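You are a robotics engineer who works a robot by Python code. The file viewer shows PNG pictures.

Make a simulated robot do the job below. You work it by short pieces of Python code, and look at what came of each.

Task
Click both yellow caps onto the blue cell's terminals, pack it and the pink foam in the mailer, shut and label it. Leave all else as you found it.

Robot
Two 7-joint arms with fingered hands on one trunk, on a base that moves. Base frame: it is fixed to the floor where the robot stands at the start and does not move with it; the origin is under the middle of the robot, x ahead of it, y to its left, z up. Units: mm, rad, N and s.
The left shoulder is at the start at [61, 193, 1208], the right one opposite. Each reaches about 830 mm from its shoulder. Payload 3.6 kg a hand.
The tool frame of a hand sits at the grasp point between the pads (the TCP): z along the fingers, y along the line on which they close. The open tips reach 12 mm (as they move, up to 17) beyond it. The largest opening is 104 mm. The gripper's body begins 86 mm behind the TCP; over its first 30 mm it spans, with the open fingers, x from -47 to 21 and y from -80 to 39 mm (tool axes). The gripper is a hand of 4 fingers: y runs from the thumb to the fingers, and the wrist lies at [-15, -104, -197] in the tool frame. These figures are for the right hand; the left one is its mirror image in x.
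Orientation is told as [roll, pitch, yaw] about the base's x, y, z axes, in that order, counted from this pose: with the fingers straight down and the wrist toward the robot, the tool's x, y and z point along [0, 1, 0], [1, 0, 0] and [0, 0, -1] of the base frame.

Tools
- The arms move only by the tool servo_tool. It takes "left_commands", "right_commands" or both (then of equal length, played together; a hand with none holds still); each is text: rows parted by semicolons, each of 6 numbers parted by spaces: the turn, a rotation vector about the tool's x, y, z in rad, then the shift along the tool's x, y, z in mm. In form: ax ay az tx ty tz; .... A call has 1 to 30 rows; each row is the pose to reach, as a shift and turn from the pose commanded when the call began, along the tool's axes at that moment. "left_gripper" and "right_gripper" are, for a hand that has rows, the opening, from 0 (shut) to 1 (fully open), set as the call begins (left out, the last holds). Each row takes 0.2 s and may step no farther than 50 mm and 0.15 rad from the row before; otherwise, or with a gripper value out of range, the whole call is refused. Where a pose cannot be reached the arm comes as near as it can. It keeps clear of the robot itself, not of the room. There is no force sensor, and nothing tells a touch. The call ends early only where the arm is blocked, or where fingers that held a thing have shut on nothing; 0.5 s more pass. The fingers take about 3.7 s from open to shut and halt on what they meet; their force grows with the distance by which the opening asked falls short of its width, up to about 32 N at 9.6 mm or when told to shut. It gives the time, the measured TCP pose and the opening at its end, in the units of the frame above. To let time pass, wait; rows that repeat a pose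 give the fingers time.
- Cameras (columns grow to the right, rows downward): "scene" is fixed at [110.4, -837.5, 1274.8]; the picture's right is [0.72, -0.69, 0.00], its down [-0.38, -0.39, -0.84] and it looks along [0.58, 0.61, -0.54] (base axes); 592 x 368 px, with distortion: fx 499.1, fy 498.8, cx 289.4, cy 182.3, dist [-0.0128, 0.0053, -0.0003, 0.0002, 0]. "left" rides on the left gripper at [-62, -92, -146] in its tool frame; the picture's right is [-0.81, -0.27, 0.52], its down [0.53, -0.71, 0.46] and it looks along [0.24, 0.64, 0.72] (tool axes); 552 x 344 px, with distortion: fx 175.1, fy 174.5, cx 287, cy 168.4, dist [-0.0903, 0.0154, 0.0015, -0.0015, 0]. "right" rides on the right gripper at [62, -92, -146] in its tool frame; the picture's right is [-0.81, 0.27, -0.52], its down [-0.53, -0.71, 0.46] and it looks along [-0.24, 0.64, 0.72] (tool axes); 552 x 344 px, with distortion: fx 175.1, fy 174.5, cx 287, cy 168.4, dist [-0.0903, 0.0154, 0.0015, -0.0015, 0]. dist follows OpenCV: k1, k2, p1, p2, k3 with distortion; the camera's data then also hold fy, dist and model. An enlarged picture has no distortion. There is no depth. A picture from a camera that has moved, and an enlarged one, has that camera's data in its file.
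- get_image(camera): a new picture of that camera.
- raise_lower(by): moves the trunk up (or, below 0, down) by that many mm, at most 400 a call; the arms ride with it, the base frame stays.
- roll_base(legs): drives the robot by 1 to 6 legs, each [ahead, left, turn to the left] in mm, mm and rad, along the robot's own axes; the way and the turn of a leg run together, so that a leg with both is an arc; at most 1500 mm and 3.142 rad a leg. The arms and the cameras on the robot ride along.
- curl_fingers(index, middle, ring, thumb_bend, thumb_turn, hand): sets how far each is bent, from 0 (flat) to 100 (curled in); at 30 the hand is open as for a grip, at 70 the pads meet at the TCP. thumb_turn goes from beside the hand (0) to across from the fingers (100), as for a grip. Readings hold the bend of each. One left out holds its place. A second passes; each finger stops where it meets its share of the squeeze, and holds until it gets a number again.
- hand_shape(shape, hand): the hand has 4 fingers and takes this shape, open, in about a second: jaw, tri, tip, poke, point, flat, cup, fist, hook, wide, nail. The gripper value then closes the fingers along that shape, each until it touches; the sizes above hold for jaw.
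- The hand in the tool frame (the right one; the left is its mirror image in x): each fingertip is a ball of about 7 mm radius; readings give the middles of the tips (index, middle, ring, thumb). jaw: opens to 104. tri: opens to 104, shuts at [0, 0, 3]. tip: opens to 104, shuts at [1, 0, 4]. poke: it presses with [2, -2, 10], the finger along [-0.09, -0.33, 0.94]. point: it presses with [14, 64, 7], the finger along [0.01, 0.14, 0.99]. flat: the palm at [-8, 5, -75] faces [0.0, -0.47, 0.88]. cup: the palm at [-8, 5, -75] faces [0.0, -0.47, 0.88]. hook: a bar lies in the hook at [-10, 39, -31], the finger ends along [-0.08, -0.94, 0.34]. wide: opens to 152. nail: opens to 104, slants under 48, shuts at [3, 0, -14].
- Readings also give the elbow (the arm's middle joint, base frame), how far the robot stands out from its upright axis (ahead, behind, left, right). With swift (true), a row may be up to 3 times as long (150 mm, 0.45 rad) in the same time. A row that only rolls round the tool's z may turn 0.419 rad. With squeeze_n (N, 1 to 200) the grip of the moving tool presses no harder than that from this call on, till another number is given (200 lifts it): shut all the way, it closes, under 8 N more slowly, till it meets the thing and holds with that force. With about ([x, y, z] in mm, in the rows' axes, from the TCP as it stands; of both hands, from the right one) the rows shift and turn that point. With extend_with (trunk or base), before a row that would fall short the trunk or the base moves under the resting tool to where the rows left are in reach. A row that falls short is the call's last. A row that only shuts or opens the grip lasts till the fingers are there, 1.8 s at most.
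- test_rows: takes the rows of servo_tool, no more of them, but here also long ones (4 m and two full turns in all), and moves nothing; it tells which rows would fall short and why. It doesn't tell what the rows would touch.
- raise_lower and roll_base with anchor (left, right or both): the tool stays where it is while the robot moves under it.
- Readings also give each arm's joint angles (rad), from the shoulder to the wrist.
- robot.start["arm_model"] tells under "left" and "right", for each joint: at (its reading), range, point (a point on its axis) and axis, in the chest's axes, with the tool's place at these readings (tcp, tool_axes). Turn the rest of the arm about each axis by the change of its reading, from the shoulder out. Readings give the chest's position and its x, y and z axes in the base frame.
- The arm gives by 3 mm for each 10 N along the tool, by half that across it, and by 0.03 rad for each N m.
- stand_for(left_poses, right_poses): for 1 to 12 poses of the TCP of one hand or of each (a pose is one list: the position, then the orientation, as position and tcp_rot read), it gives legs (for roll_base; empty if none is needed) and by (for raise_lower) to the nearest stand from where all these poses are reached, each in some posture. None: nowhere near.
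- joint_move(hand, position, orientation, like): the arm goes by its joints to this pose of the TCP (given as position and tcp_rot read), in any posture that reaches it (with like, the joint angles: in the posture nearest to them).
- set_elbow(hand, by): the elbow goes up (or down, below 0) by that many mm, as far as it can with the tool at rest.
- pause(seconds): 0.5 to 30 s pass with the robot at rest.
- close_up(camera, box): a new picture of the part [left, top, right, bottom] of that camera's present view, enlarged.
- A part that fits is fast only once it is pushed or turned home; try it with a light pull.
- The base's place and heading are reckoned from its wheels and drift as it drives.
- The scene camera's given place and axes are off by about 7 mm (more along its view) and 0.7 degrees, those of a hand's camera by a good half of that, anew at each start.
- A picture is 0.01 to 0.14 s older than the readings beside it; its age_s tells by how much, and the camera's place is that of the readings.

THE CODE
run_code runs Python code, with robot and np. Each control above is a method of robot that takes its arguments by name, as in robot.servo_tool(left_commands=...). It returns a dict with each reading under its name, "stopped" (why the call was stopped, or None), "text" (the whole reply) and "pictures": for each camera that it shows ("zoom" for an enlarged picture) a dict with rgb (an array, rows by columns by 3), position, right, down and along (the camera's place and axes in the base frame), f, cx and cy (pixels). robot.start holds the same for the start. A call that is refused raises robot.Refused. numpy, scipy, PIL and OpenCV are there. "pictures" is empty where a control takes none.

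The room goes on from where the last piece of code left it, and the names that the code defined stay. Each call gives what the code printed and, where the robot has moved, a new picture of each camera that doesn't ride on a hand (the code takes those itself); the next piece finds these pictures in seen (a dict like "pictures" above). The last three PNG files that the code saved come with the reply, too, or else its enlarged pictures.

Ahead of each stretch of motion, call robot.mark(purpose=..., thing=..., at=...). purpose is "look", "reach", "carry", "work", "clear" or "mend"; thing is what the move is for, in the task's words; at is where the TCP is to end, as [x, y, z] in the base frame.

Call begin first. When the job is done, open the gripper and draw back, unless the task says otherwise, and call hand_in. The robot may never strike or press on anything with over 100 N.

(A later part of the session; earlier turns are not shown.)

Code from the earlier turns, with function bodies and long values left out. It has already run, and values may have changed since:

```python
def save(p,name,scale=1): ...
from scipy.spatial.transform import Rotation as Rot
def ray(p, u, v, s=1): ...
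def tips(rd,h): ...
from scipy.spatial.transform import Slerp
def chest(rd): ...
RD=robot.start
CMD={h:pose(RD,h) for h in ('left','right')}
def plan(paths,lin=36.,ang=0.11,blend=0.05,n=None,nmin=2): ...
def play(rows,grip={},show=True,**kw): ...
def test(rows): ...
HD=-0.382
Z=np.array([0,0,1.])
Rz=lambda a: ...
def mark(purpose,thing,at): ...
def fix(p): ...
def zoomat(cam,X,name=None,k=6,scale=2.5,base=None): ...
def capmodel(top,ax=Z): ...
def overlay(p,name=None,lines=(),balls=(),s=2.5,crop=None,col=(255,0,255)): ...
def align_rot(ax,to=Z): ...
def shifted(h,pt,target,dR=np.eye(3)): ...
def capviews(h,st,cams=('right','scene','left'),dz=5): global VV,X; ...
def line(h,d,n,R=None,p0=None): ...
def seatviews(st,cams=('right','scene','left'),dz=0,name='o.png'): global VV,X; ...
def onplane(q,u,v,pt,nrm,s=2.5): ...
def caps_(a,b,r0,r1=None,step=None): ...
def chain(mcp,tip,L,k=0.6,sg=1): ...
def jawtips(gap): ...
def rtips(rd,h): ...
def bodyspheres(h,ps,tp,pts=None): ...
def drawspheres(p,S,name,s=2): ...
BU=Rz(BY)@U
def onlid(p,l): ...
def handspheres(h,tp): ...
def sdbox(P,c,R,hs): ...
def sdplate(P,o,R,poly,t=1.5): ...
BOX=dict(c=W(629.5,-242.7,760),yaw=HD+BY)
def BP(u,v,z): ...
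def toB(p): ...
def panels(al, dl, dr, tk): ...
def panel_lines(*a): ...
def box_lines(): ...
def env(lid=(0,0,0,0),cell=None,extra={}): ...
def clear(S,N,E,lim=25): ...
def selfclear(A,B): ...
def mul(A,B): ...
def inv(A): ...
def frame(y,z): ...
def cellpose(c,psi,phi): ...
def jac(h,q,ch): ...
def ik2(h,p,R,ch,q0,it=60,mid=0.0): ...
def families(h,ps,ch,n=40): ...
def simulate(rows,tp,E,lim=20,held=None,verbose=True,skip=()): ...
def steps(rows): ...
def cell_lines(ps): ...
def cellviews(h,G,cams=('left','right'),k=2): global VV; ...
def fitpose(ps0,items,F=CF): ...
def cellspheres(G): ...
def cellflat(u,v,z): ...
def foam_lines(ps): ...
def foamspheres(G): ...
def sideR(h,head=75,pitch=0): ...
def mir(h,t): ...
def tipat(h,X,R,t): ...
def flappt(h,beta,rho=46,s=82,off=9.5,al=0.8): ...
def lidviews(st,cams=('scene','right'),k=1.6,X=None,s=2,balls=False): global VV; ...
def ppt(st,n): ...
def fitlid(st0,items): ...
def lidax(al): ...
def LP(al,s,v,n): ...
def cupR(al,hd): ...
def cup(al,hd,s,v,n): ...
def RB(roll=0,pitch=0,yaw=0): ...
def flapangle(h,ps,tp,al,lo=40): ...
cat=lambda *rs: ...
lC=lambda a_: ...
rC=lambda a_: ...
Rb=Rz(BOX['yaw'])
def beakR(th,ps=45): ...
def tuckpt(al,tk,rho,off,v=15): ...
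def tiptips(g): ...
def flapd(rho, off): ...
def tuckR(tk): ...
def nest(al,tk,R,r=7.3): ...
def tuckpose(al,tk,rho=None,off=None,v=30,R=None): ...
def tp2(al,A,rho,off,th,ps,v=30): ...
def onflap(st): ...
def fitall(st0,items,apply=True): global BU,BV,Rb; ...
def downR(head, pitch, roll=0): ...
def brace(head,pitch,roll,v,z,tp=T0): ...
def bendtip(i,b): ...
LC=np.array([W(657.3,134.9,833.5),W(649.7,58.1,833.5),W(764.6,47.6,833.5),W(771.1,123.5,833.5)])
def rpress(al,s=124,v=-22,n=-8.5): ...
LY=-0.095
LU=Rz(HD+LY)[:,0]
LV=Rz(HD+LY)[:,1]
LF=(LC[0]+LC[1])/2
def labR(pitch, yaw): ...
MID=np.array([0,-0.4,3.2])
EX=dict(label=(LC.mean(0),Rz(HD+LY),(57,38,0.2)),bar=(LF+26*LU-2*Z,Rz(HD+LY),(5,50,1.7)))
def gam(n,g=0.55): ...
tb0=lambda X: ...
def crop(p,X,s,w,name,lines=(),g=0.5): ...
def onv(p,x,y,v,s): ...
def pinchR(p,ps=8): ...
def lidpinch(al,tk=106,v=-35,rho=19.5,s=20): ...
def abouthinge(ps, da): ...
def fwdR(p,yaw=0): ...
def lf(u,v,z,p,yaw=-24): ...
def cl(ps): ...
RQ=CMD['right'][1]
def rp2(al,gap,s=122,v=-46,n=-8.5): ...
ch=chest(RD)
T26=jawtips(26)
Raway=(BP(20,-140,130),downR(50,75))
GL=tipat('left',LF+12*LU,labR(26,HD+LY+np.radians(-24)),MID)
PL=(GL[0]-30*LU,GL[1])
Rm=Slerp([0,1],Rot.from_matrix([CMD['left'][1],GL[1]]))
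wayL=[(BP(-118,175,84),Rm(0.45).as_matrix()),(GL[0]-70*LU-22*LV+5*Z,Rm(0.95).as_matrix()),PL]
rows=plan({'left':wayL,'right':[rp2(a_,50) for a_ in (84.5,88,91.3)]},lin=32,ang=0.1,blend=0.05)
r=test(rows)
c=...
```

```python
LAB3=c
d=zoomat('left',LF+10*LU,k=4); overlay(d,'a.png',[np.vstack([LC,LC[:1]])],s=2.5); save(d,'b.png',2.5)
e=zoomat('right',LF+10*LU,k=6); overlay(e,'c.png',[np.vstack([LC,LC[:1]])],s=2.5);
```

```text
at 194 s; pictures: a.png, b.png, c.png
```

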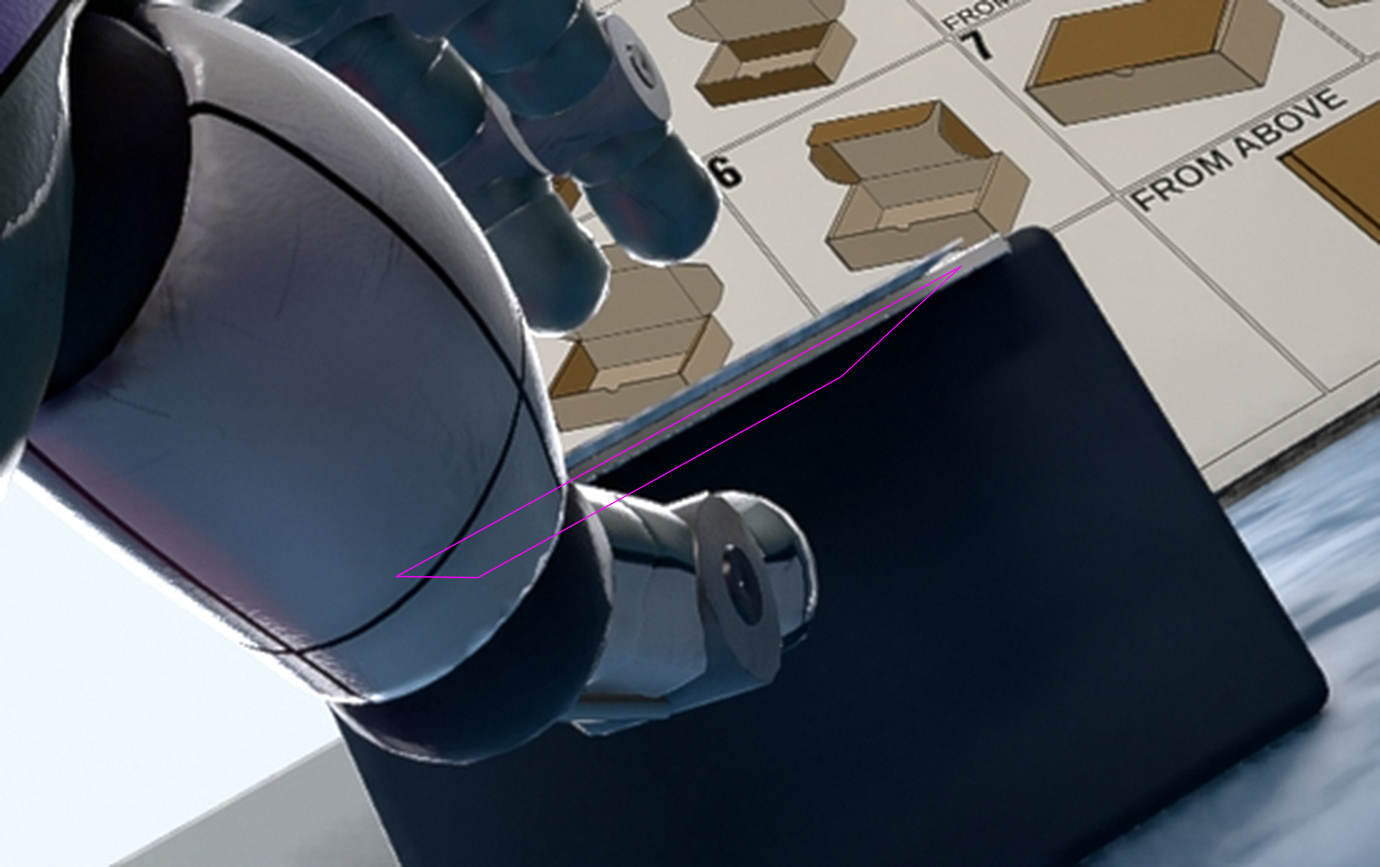

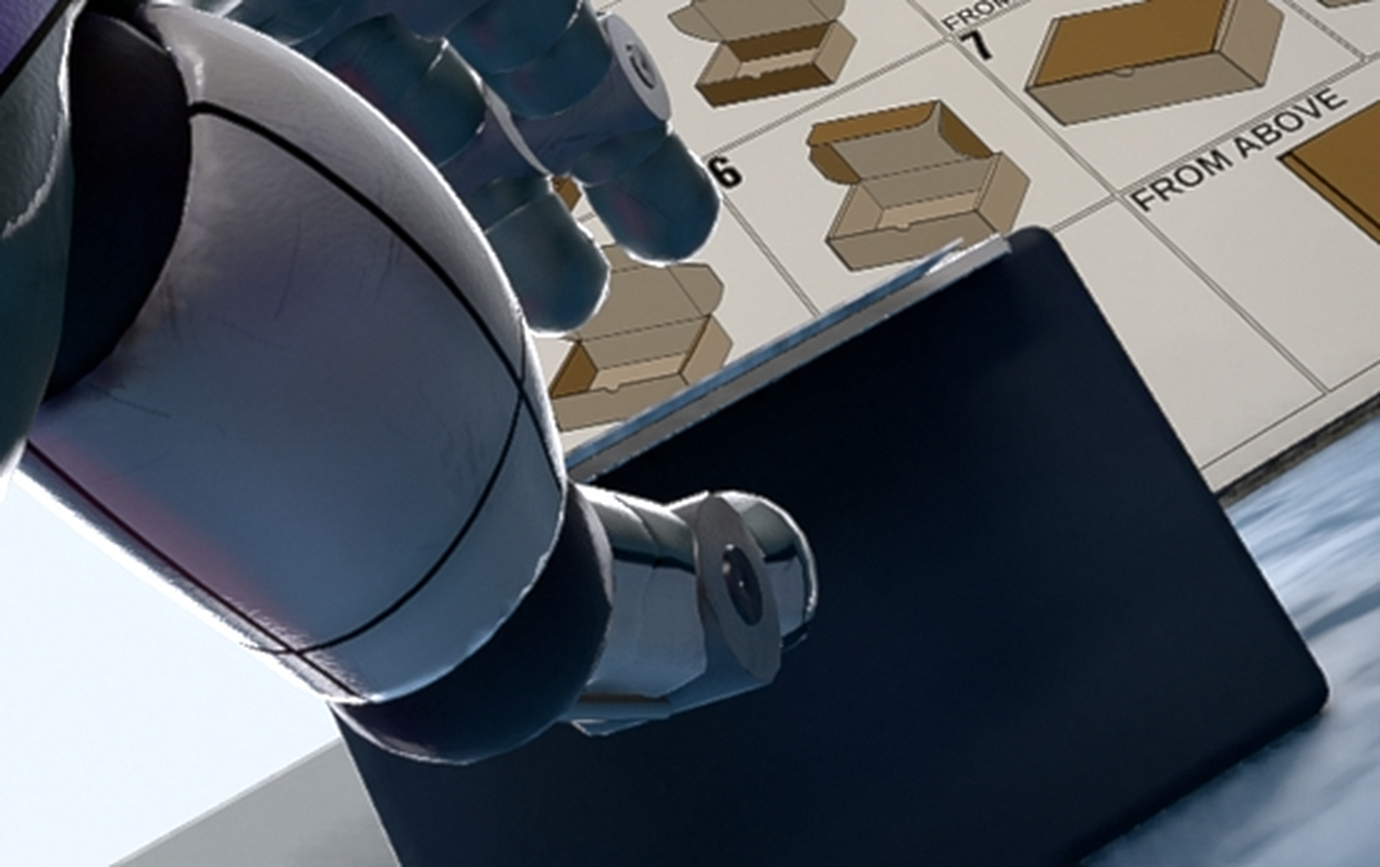

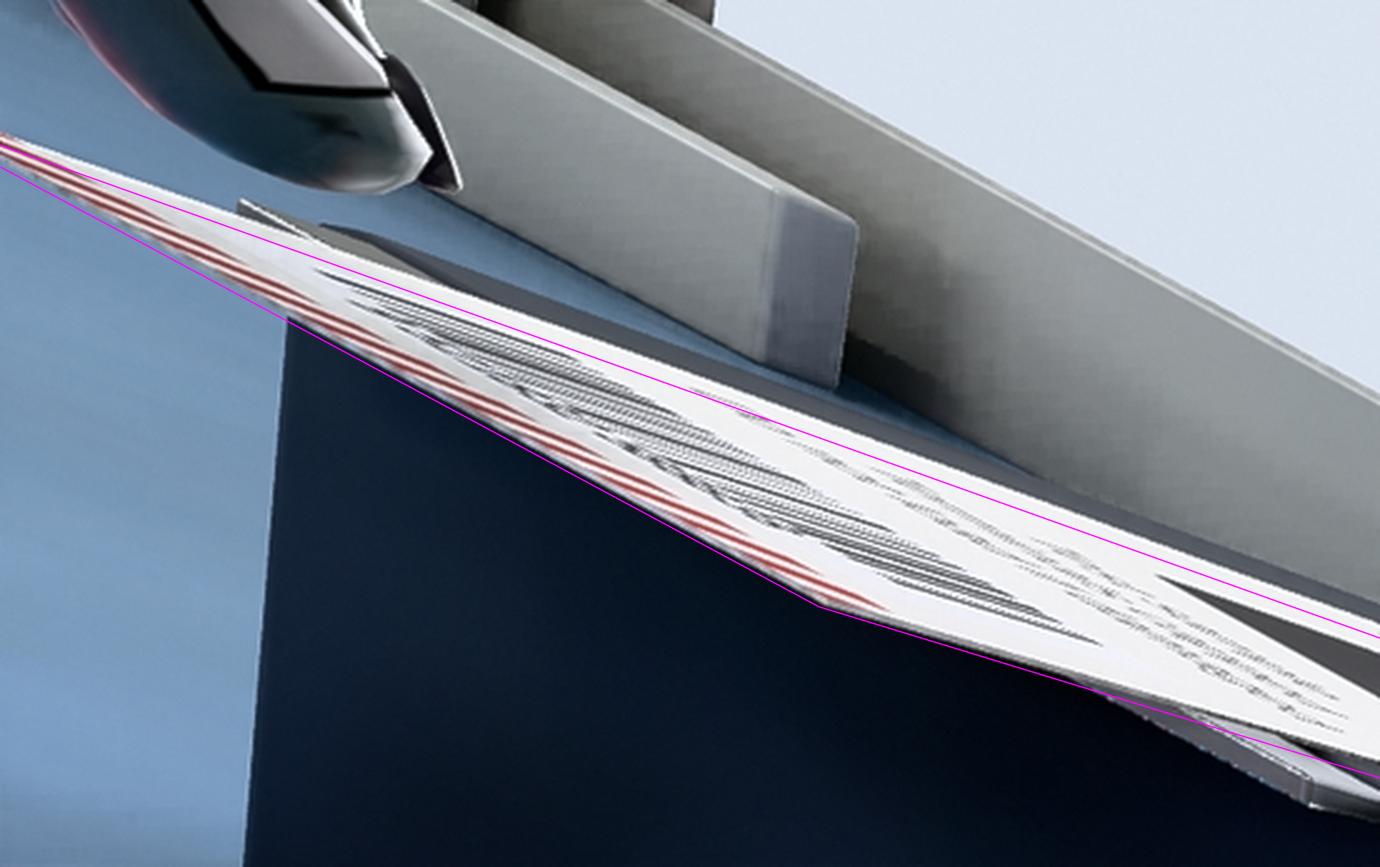

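```python
o1,d1=ray(fix(d),960,240,2.5); o2,d2=ray(fix(LAB3),782,561,2.5)
t=np.linalg.lstsq(np.c_[d1,-d2],o2-o1,rcond=None)[0]; X1=o1+t[0]*d1; X2=o2+t[1]*d2
print([((X-LC[1])@np.c_[LU,LV,Z]).round(1) for X in (X1,X2)])
dL=(X1+X2)/2-LC[1]; dL=np.clip(dL,-3,3)
GL=tipat('left',LF+dL+12.5*LU,labR(26,HD+LY+np.radians(-24)),MID); GL=(GL[0]+np.array([1,-0.5,0]),GL[1])
RWAIT=(BP(-15,-135,128),downR(32,72))
wayR=[(CMD['right'][0]+Rb@[-2,-14,38],CMD['right'][1]),(BP(-55,-85,124),downR(22,64)),RWAIT]
rows=plan({'left':[GL],'right':wayR},lin=30,ang=0.1,blend=0.06); steps(rows); N=len(rows['left'])
simulate(rows,{'left':jawtips(16),'right':lambda i:jawtips(max(0,50-5.6*i))},env((90.5,90,90,90),extra=EX),12); r=test(rows)
if 'every row' in r['text']:
    mark('reach','label',GL[0])
    play(rows,grip={'left':17/152,'right':0.0})
    a=zoomat('scene',BP(-30,-70,72),'a.png',k=3.5); b=zoomat('left',LF+10*LU,'b.png',k=4); c=zoomat('scene',LF,'c.png',k=5)
```

```text
[array([-0.5, -1.5,  2.8]), array([-0.6, -2.4,  1.1])]
left max step 3.9 0.0
right max step 25.3 0.092
rows 10 ik 0.1 self (218.3, 'upperarm', 'camera', 1) {'left': array([ 0.46,  0.39,  0.6 ,  1.05,  2.17, -1.28, -1.9 ]), 'right': array([ 0.88,  0.85, -0.92,  2.24,  0.3 , -0.94,  0.72])}
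[(3.7, 'l:label/thumbD', 9), (6.2, 'r:lid/middleD', 0), (6.7, 'l:label/middleD', 2), (7.4, 'l:label/indexD', 3), (7.5, 'l:bar/thumbD', 9), (7.9, 'r:lid/ringD', 0), (8.4, 'l:bar/middleD', 7), (8.6, 'r:lid/indexD', 0), (8.7, 'l:label/ringD', 0), (9.3, 'l:bar/indexD', 9), (9.4, 'l:label/thumbP', 9), (10.4, 'l:bar/ringD', 6), (10.5, 'l:disp/middleD', 9)]
every row is in reach
left fingertips at the last pose, as now bent (base frame): [[655.0, -174.0, 855.0], [668.0, -163.0, 855.0], [679.0, -150.0, 857.0], [647.0, -154.0, 815.0]]
right fingertips at the last pose, as now bent (base frame): [[473.0, -574.0, 893.0], [475.0, -591.0, 893.0], [477.0, -608.0, 897.0], [412.0, -587.0, 874.0]]
left [ 651.4 -160.8  837.8] [-0.004 -1.12  -0.894] gap 16.0 err [ 0.  -1.1  0.6] [-0.003 -0.001 -0.002] q [ 0.4   0.48  0.43  1.05  2.38 -1.19 -1.98]
right [ 442.1 -584.   886.7] [-0.001 -0.314  0.108] gap 9.0 err [-0.8 -1.2 -1.3] [-0.001  0.    -0.006] q [ 0.92  0.87 -0.96  2.24  0.28 -0.93  0.77]
t 196.2 chest [90.8, -349.1, 1217.3]
at 196 s; pictures: scene, a.png, b.png, c.png
```

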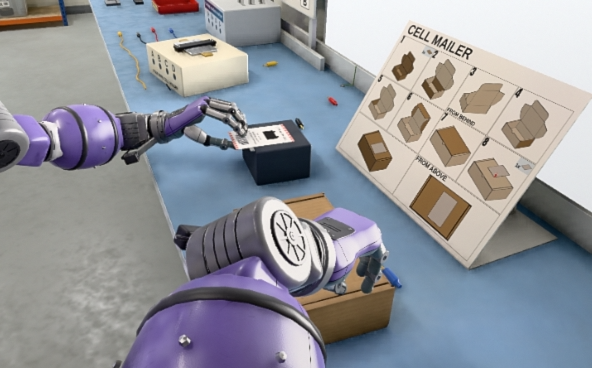

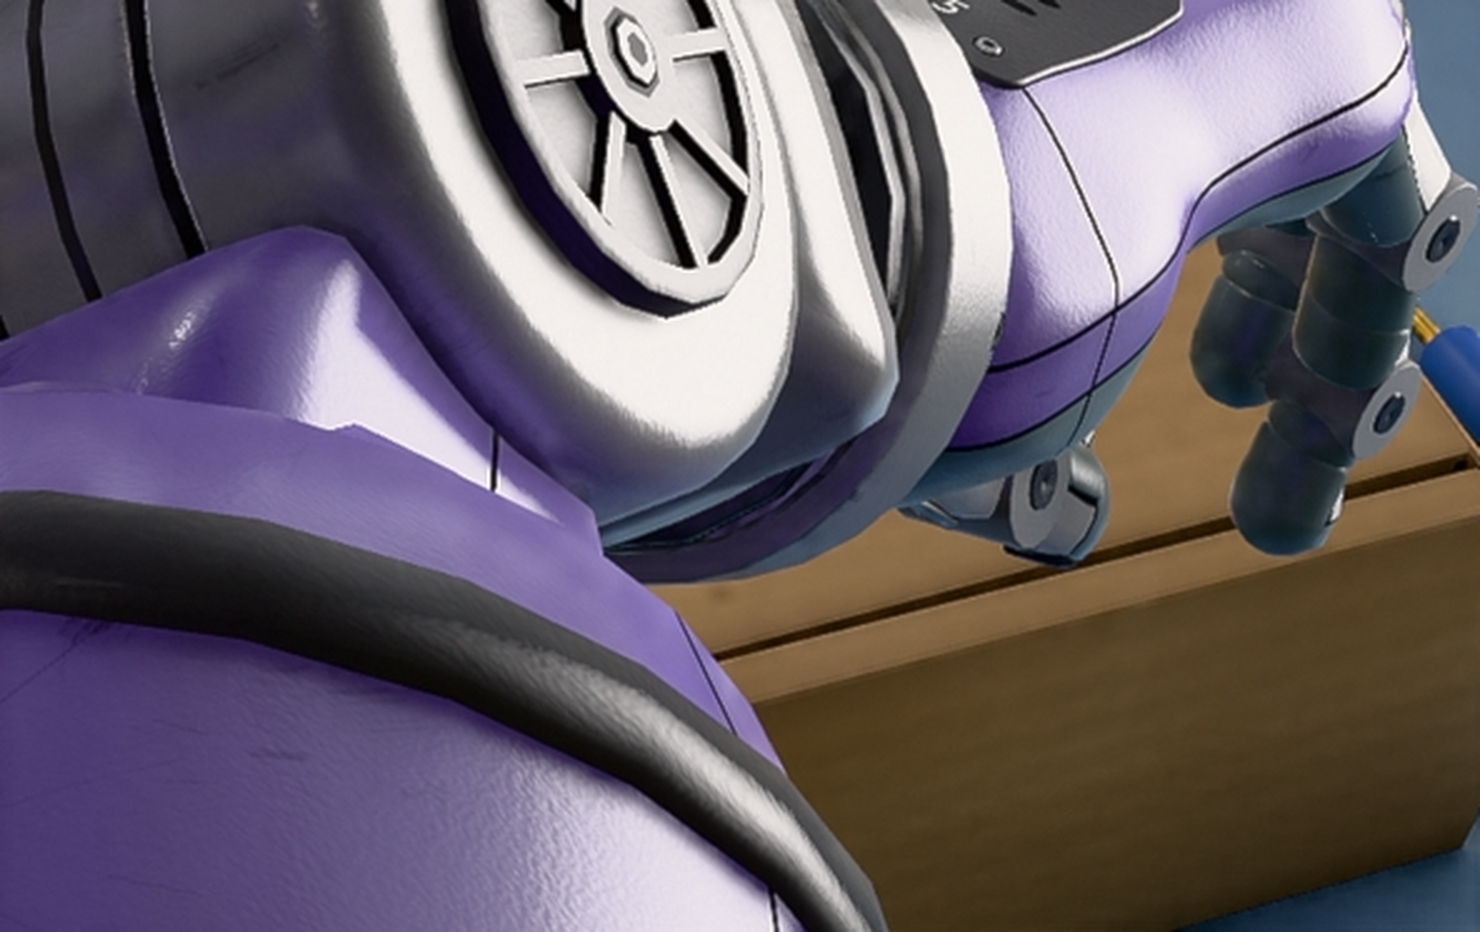

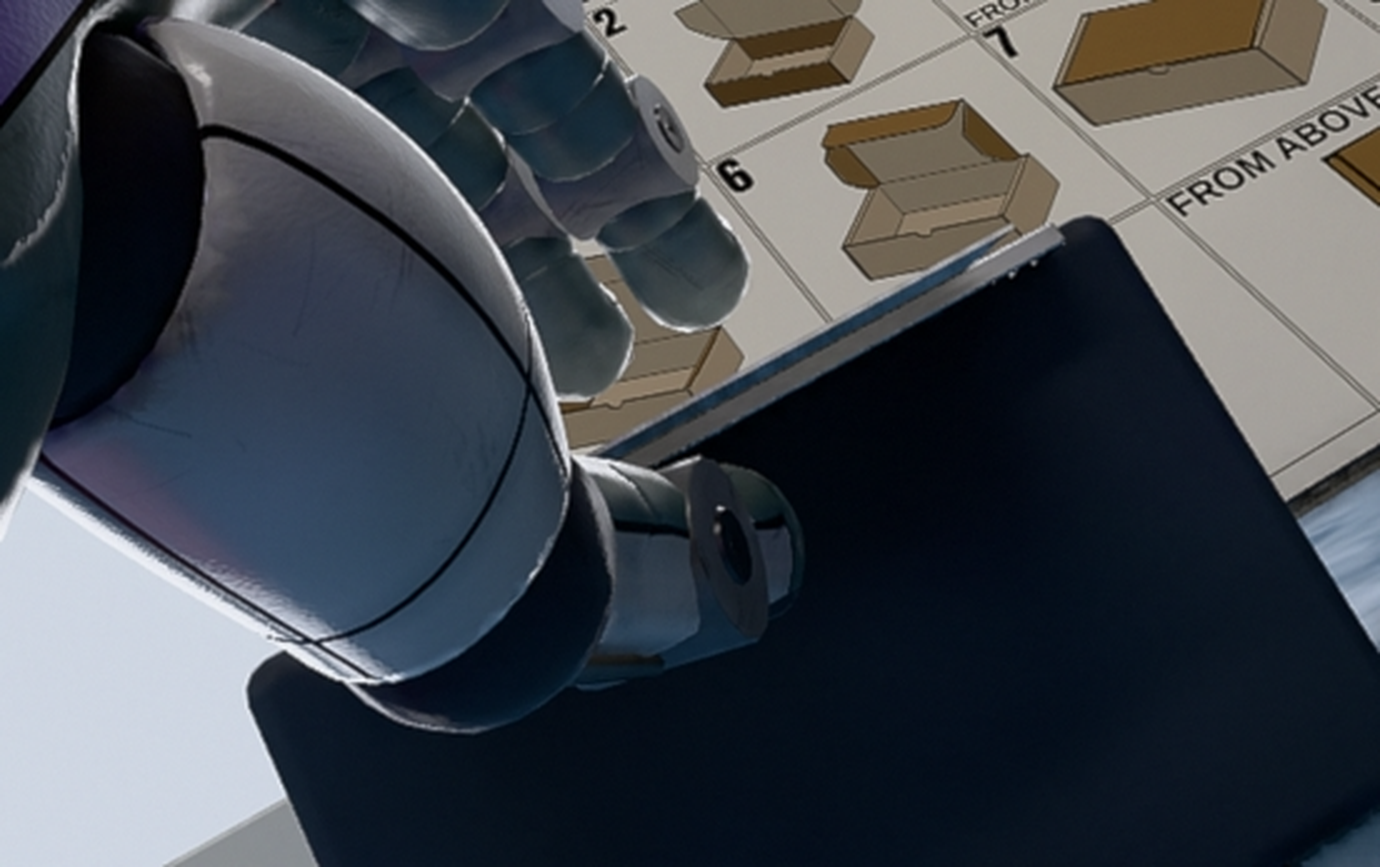

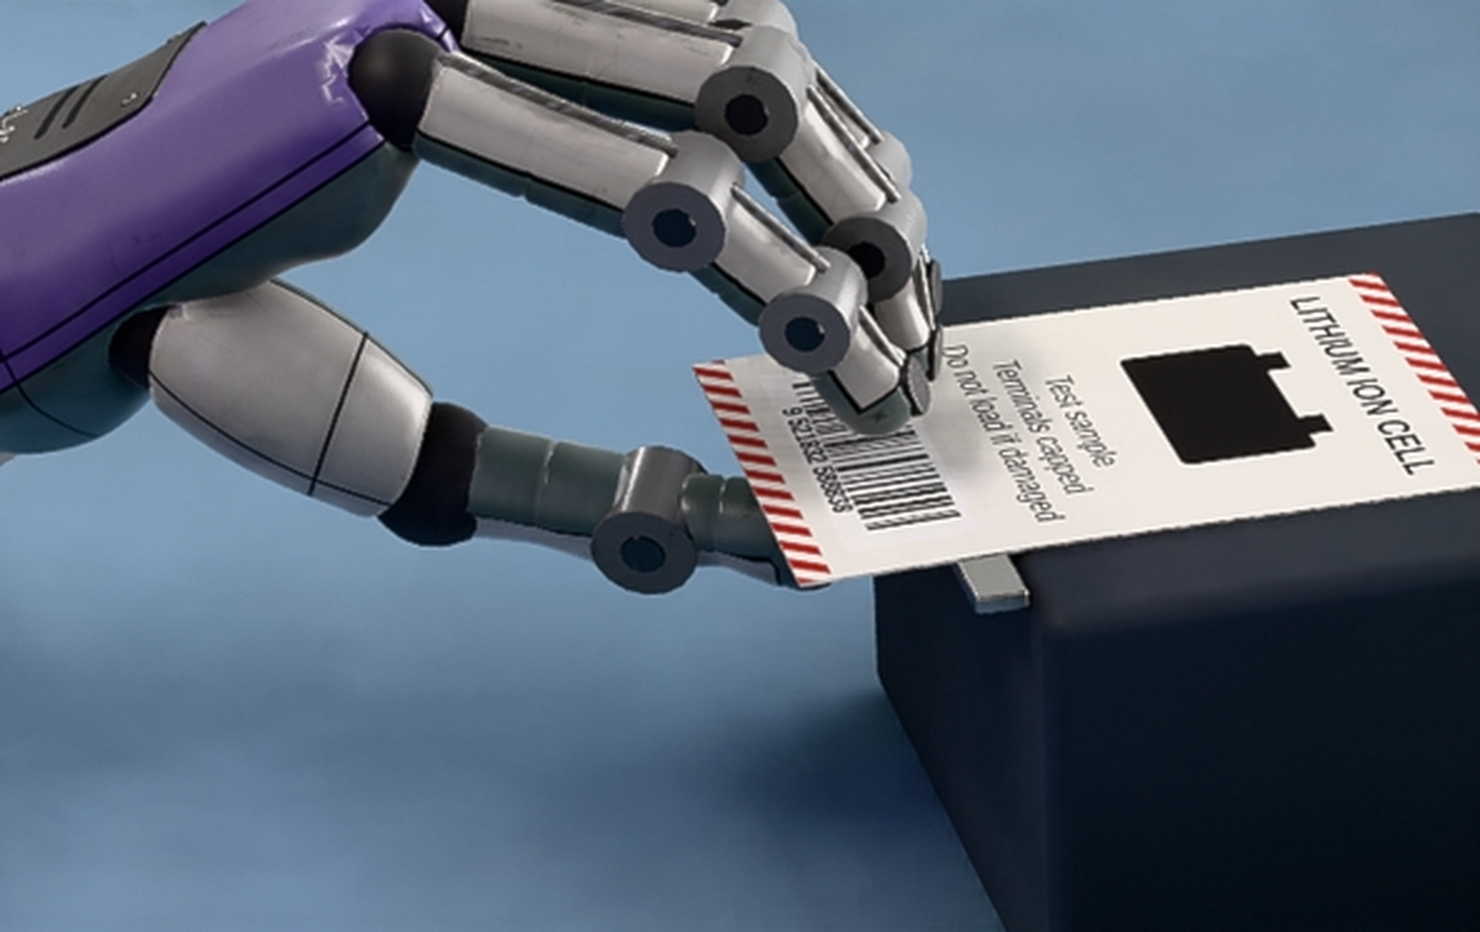

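```python
play({'left':[CMD['left']]},grip={'left':0.0},squeeze_n=14)
print(RD['left_fingertips'],[((t-LF-dL)@np.c_[LU,LV,Z]).round(1) for t in tips(RD,'left')])
a=zoomat('right',BP(0,0,72),'a.png',k=1.3); b=zoomat('left',LF+10*LU,'b.png',k=4); c=zoomat('scene',LF+20*LU,'c.png',k=5)
```

```text
left [ 652.1 -160.5  838.7] [ 0.005 -1.123 -0.9  ] gap 0.0 err [ 0.7 -0.8  1.5] [-0.003 -0.005  0.   ] q [ 0.4   0.48  0.43  1.06  2.38 -1.2  -1.98]
right [ 442.4 -584.1  886.3] [ 0.004 -0.315  0.108] gap 0.3 err [-0.5 -1.3 -1.7] [ 0.004 -0.    -0.005] q [ 0.92  0.87 -0.96  2.24  0.28 -0.93  0.77]
t 197.6 chest [90.7, -349.4, 1217.3]
[[-6.0, 6.4, 4.3], [11.1, 6.3, 3.0], [28.2, 3.9, 1.3], [-0.4, -7.3, 2.7]] [array([15.8, -7.5,  7.2]), array([21.6,  8.6,  7.7]), array([26.2, 25.3,  6.3]), array([11.3,  0.7, -4.5])]
at 198 s; pictures: scene, a.png, b.png, c.png
```

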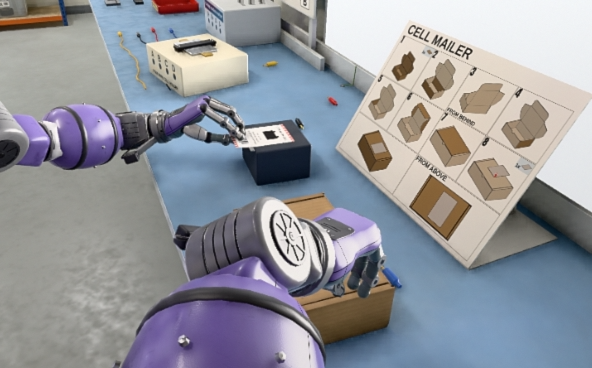

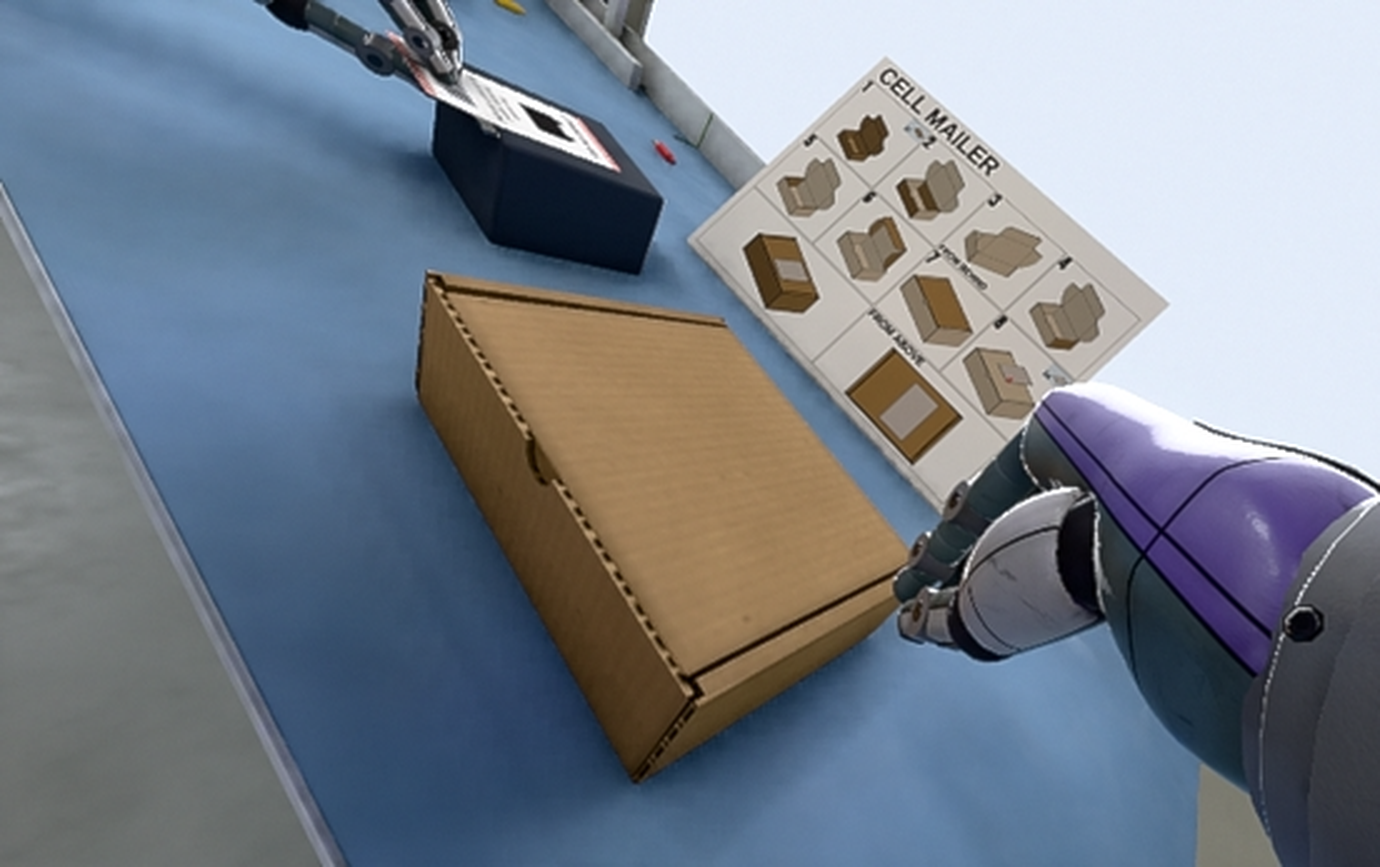

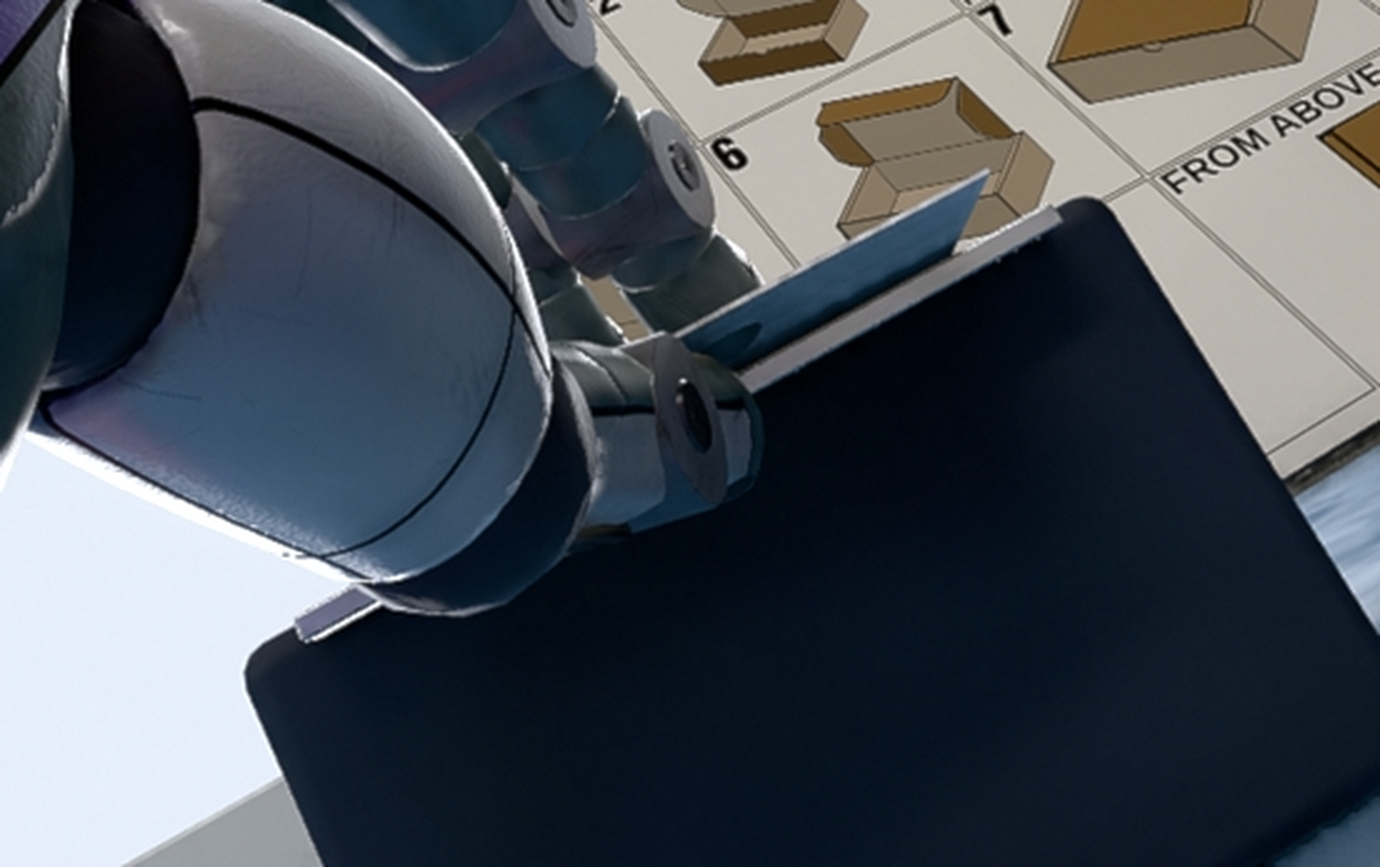

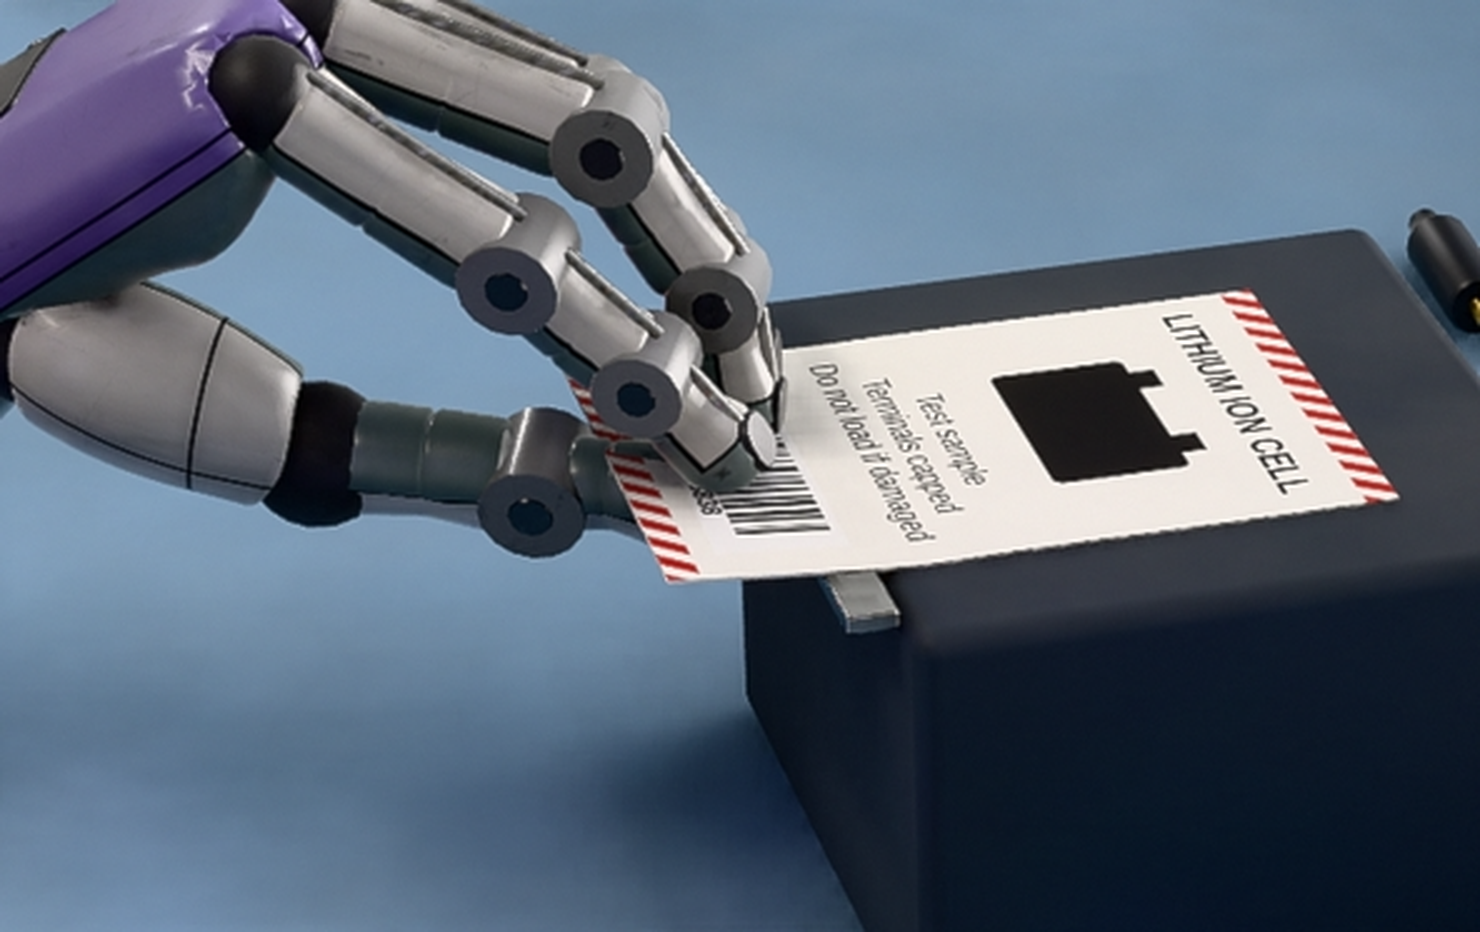

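```python
BOXPIC=a
p0,R0=CMD['left']; YL=np.array(R0)
Rlev=lambda th,yaw: Rz(yaw-BOX['yaw'])@beakR(th,24)
rows=plan({'left':[(p0+1.5*LU+15*Z,R0),(p0+2*LU+34*Z,Slerp([0,1],Rot.from_matrix([R0,Rlev(22,HD+LY)]))(0.7).as_matrix())]},n=6); steps(rows)
mark('carry','label',BP(-45,-20,110))
play(rows)
print(RD['left_fingertips'])
a=zoomat('right',LF+50*LU+20*Z,'a.png',k=4); b=zoomat('left',LF+10*LU+20*Z,'b.png',k=3); c=zoomat('scene',LF+40*LU+15*Z,'c.png',k=5)
```

```text
left max step 10.3 0.037
left [ 652.7 -159.8  872. ] [-0.28  -1.174 -0.62 ] gap 0.0 err [-0.5  0.8  0.8] [-0.001 -0.    -0.004] q [ 0.36  0.46  0.47  1.17  2.42 -1.13 -1.84]
right [ 442.5 -583.9  886.3] [ 0.002 -0.315  0.108] gap 0.3 err [-0.4 -1.1 -1.7] [ 0.002 -0.001 -0.005] q [ 0.92  0.87 -0.96  2.24  0.28 -0.93  0.77]
t 199.3 chest [90.8, -349.2, 1217.3]
[[-7.2, 5.6, 4.1], [9.7, 5.9, 3.2], [26.7, -1.3, -0.5], [0.0, -4.7, 2.7]]
at 200 s; pictures: scene, a.png, b.png, c.png
```

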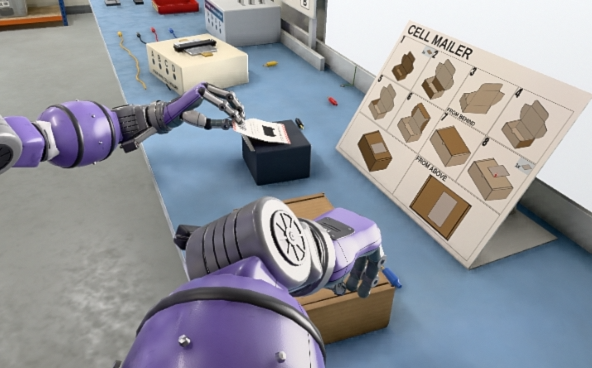

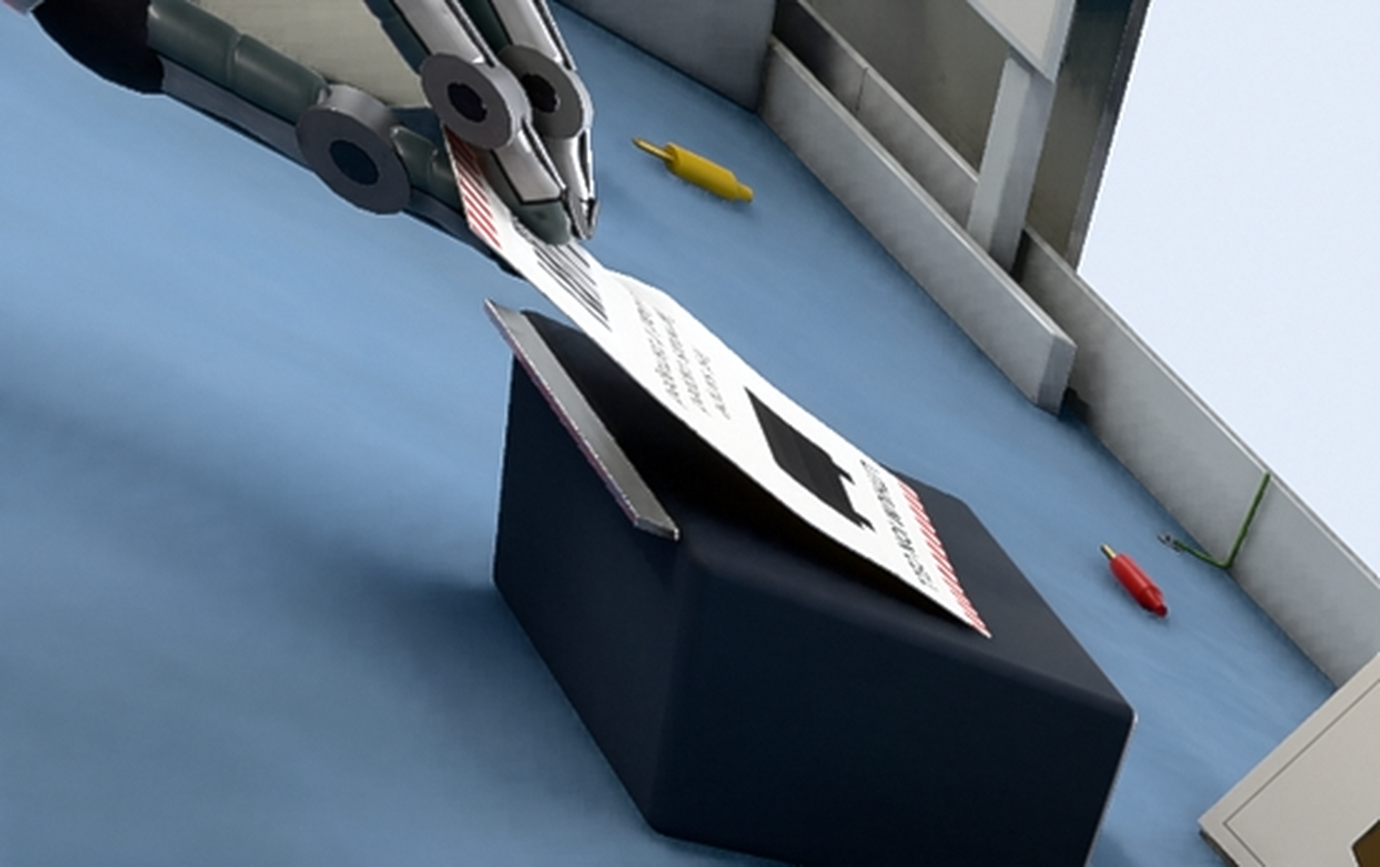

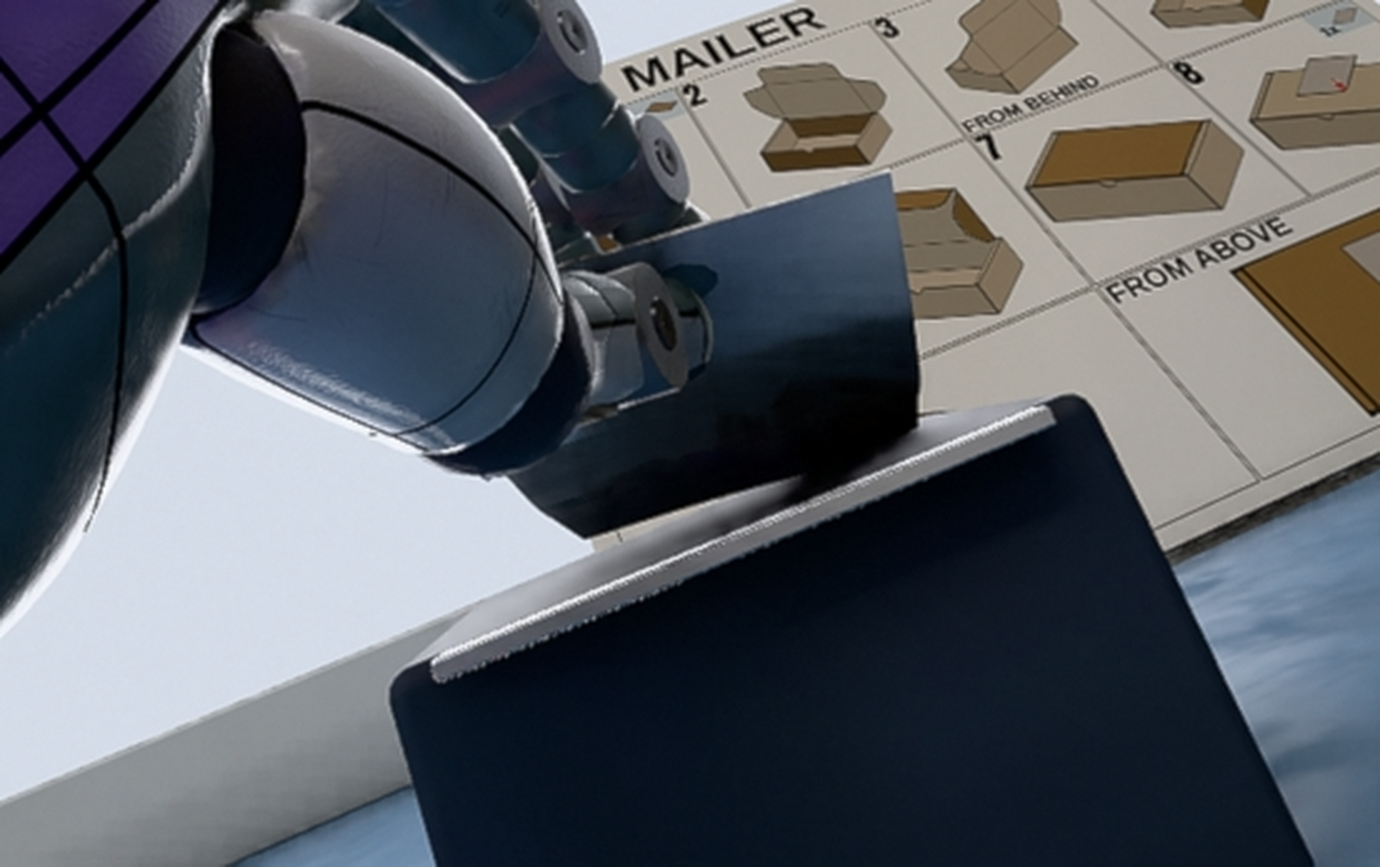

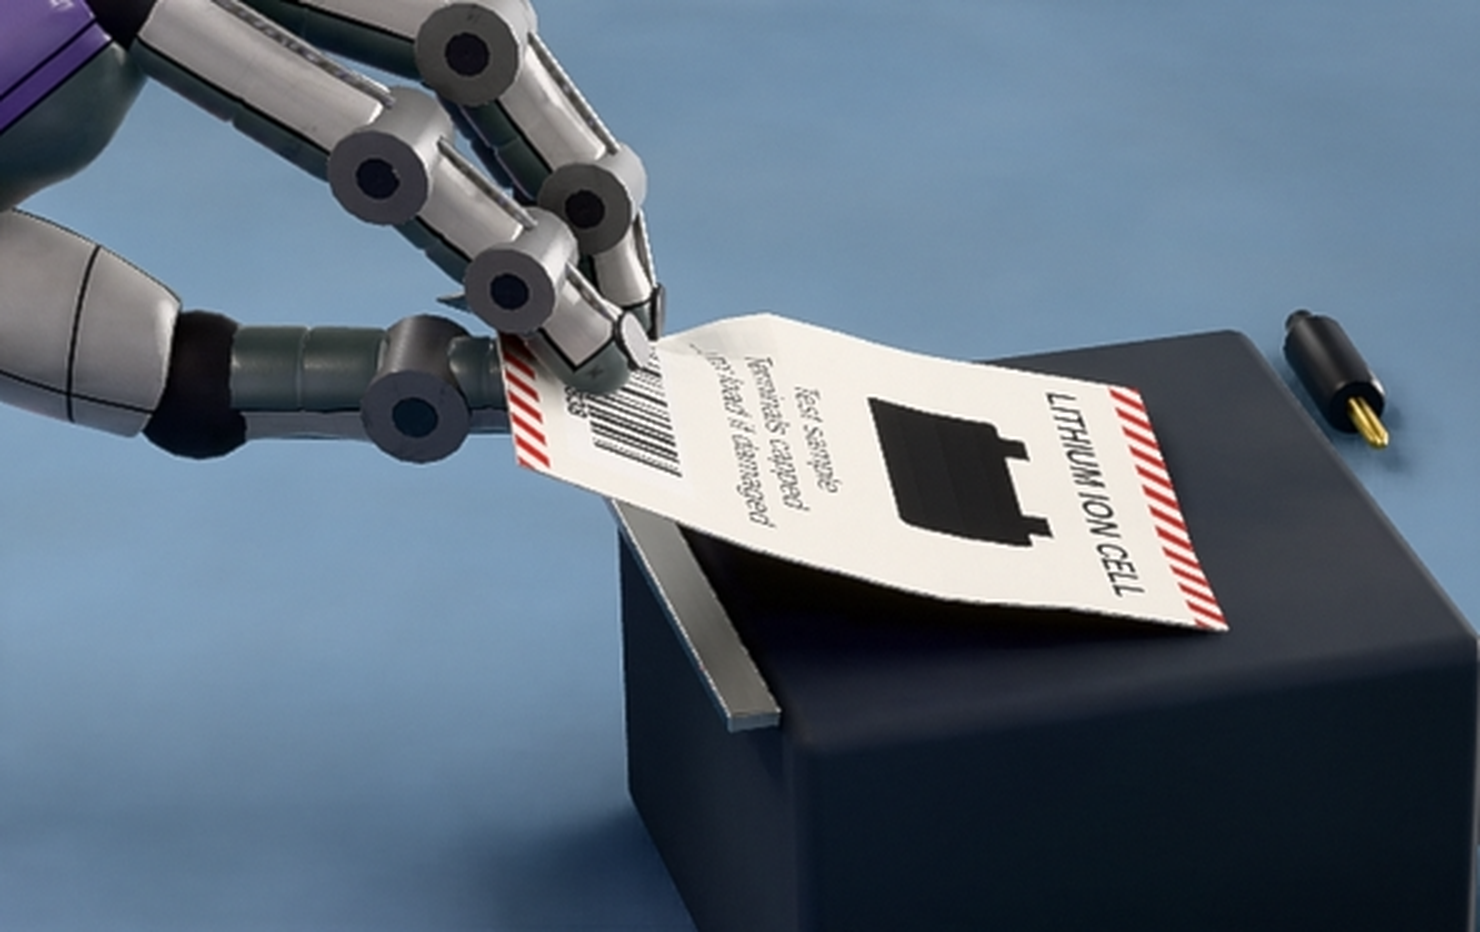

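```python
p0,R0=CMD['left']
def lp(u,v,z,th,yaw=0,roll=0):
    R=Rz(np.radians(yaw))@Rot.from_rotvec(np.radians(roll)*BU).as_matrix()@beakR(th,24); return tipat('left',BP(u,v,z),R,MID)
way=[(p0+42*Z-8*LU-8*LV,Rlev(19,HD+LY)),lp(-42,170,162,18),lp(-45,-15,150,18)]
rows=plan({'left':way},lin=34,ang=0.1,blend=0.07); steps(rows)
simulate(rows,{},env((90.5,90,90,90),extra=EX),20); r=test(rows)
if 'every row' in r['text']:
    mark('carry','label',way[-1][0])
    play(rows)
    print(RD['left_fingertips'])
    X=BP(0,-20,115); a=zoomat('right',X,'a.png',k=2.2); b=zoomat('left',X,'b.png',k=2.2); c=zoomat('scene',X,'c.png',k=4)
```

```text
left max step 32.6 0.029
rows 15 ik 0.0 self (91.0, 'indexD', 'indexP', 14) {'left': array([-0.02, -0.35,  0.13,  1.94,  1.98, -0.79, -2.03])}
[]
every row is in reach
left fingertips at the last pose, as now bent (base frame): [[464.0, -467.0, 916.0], [477.0, -456.0, 915.0], [485.0, -441.0, 907.0], [466.0, -460.0, 906.0]]
left [ 465.4 -459.6  911.2] [-0.424 -1.253 -0.437] gap 0.0 err [-0.2 -0.4 -0.1] [0.    0.004 0.003] q [-0.02 -0.02 -0.13  1.94  2.5  -0.5  -2.4 ]
right [ 442.3 -584.1  886.9] [ 0.001 -0.316  0.116] gap 0.3 err [-0.6 -1.3 -1.1] [ 0.001 -0.002  0.002] q [ 0.94  0.89 -1.    2.24  0.28 -0.92  0.79]
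t 203.0 chest [90.6, -349.1, 1217.9]
[[-5.9, 4.2, 4.3], [11.1, 6.0, 2.1], [26.7, -1.3, -0.5], [0.0, -4.7, 2.7]]
at 203 s; pictures: scene, a.png, b.png, c.png
```

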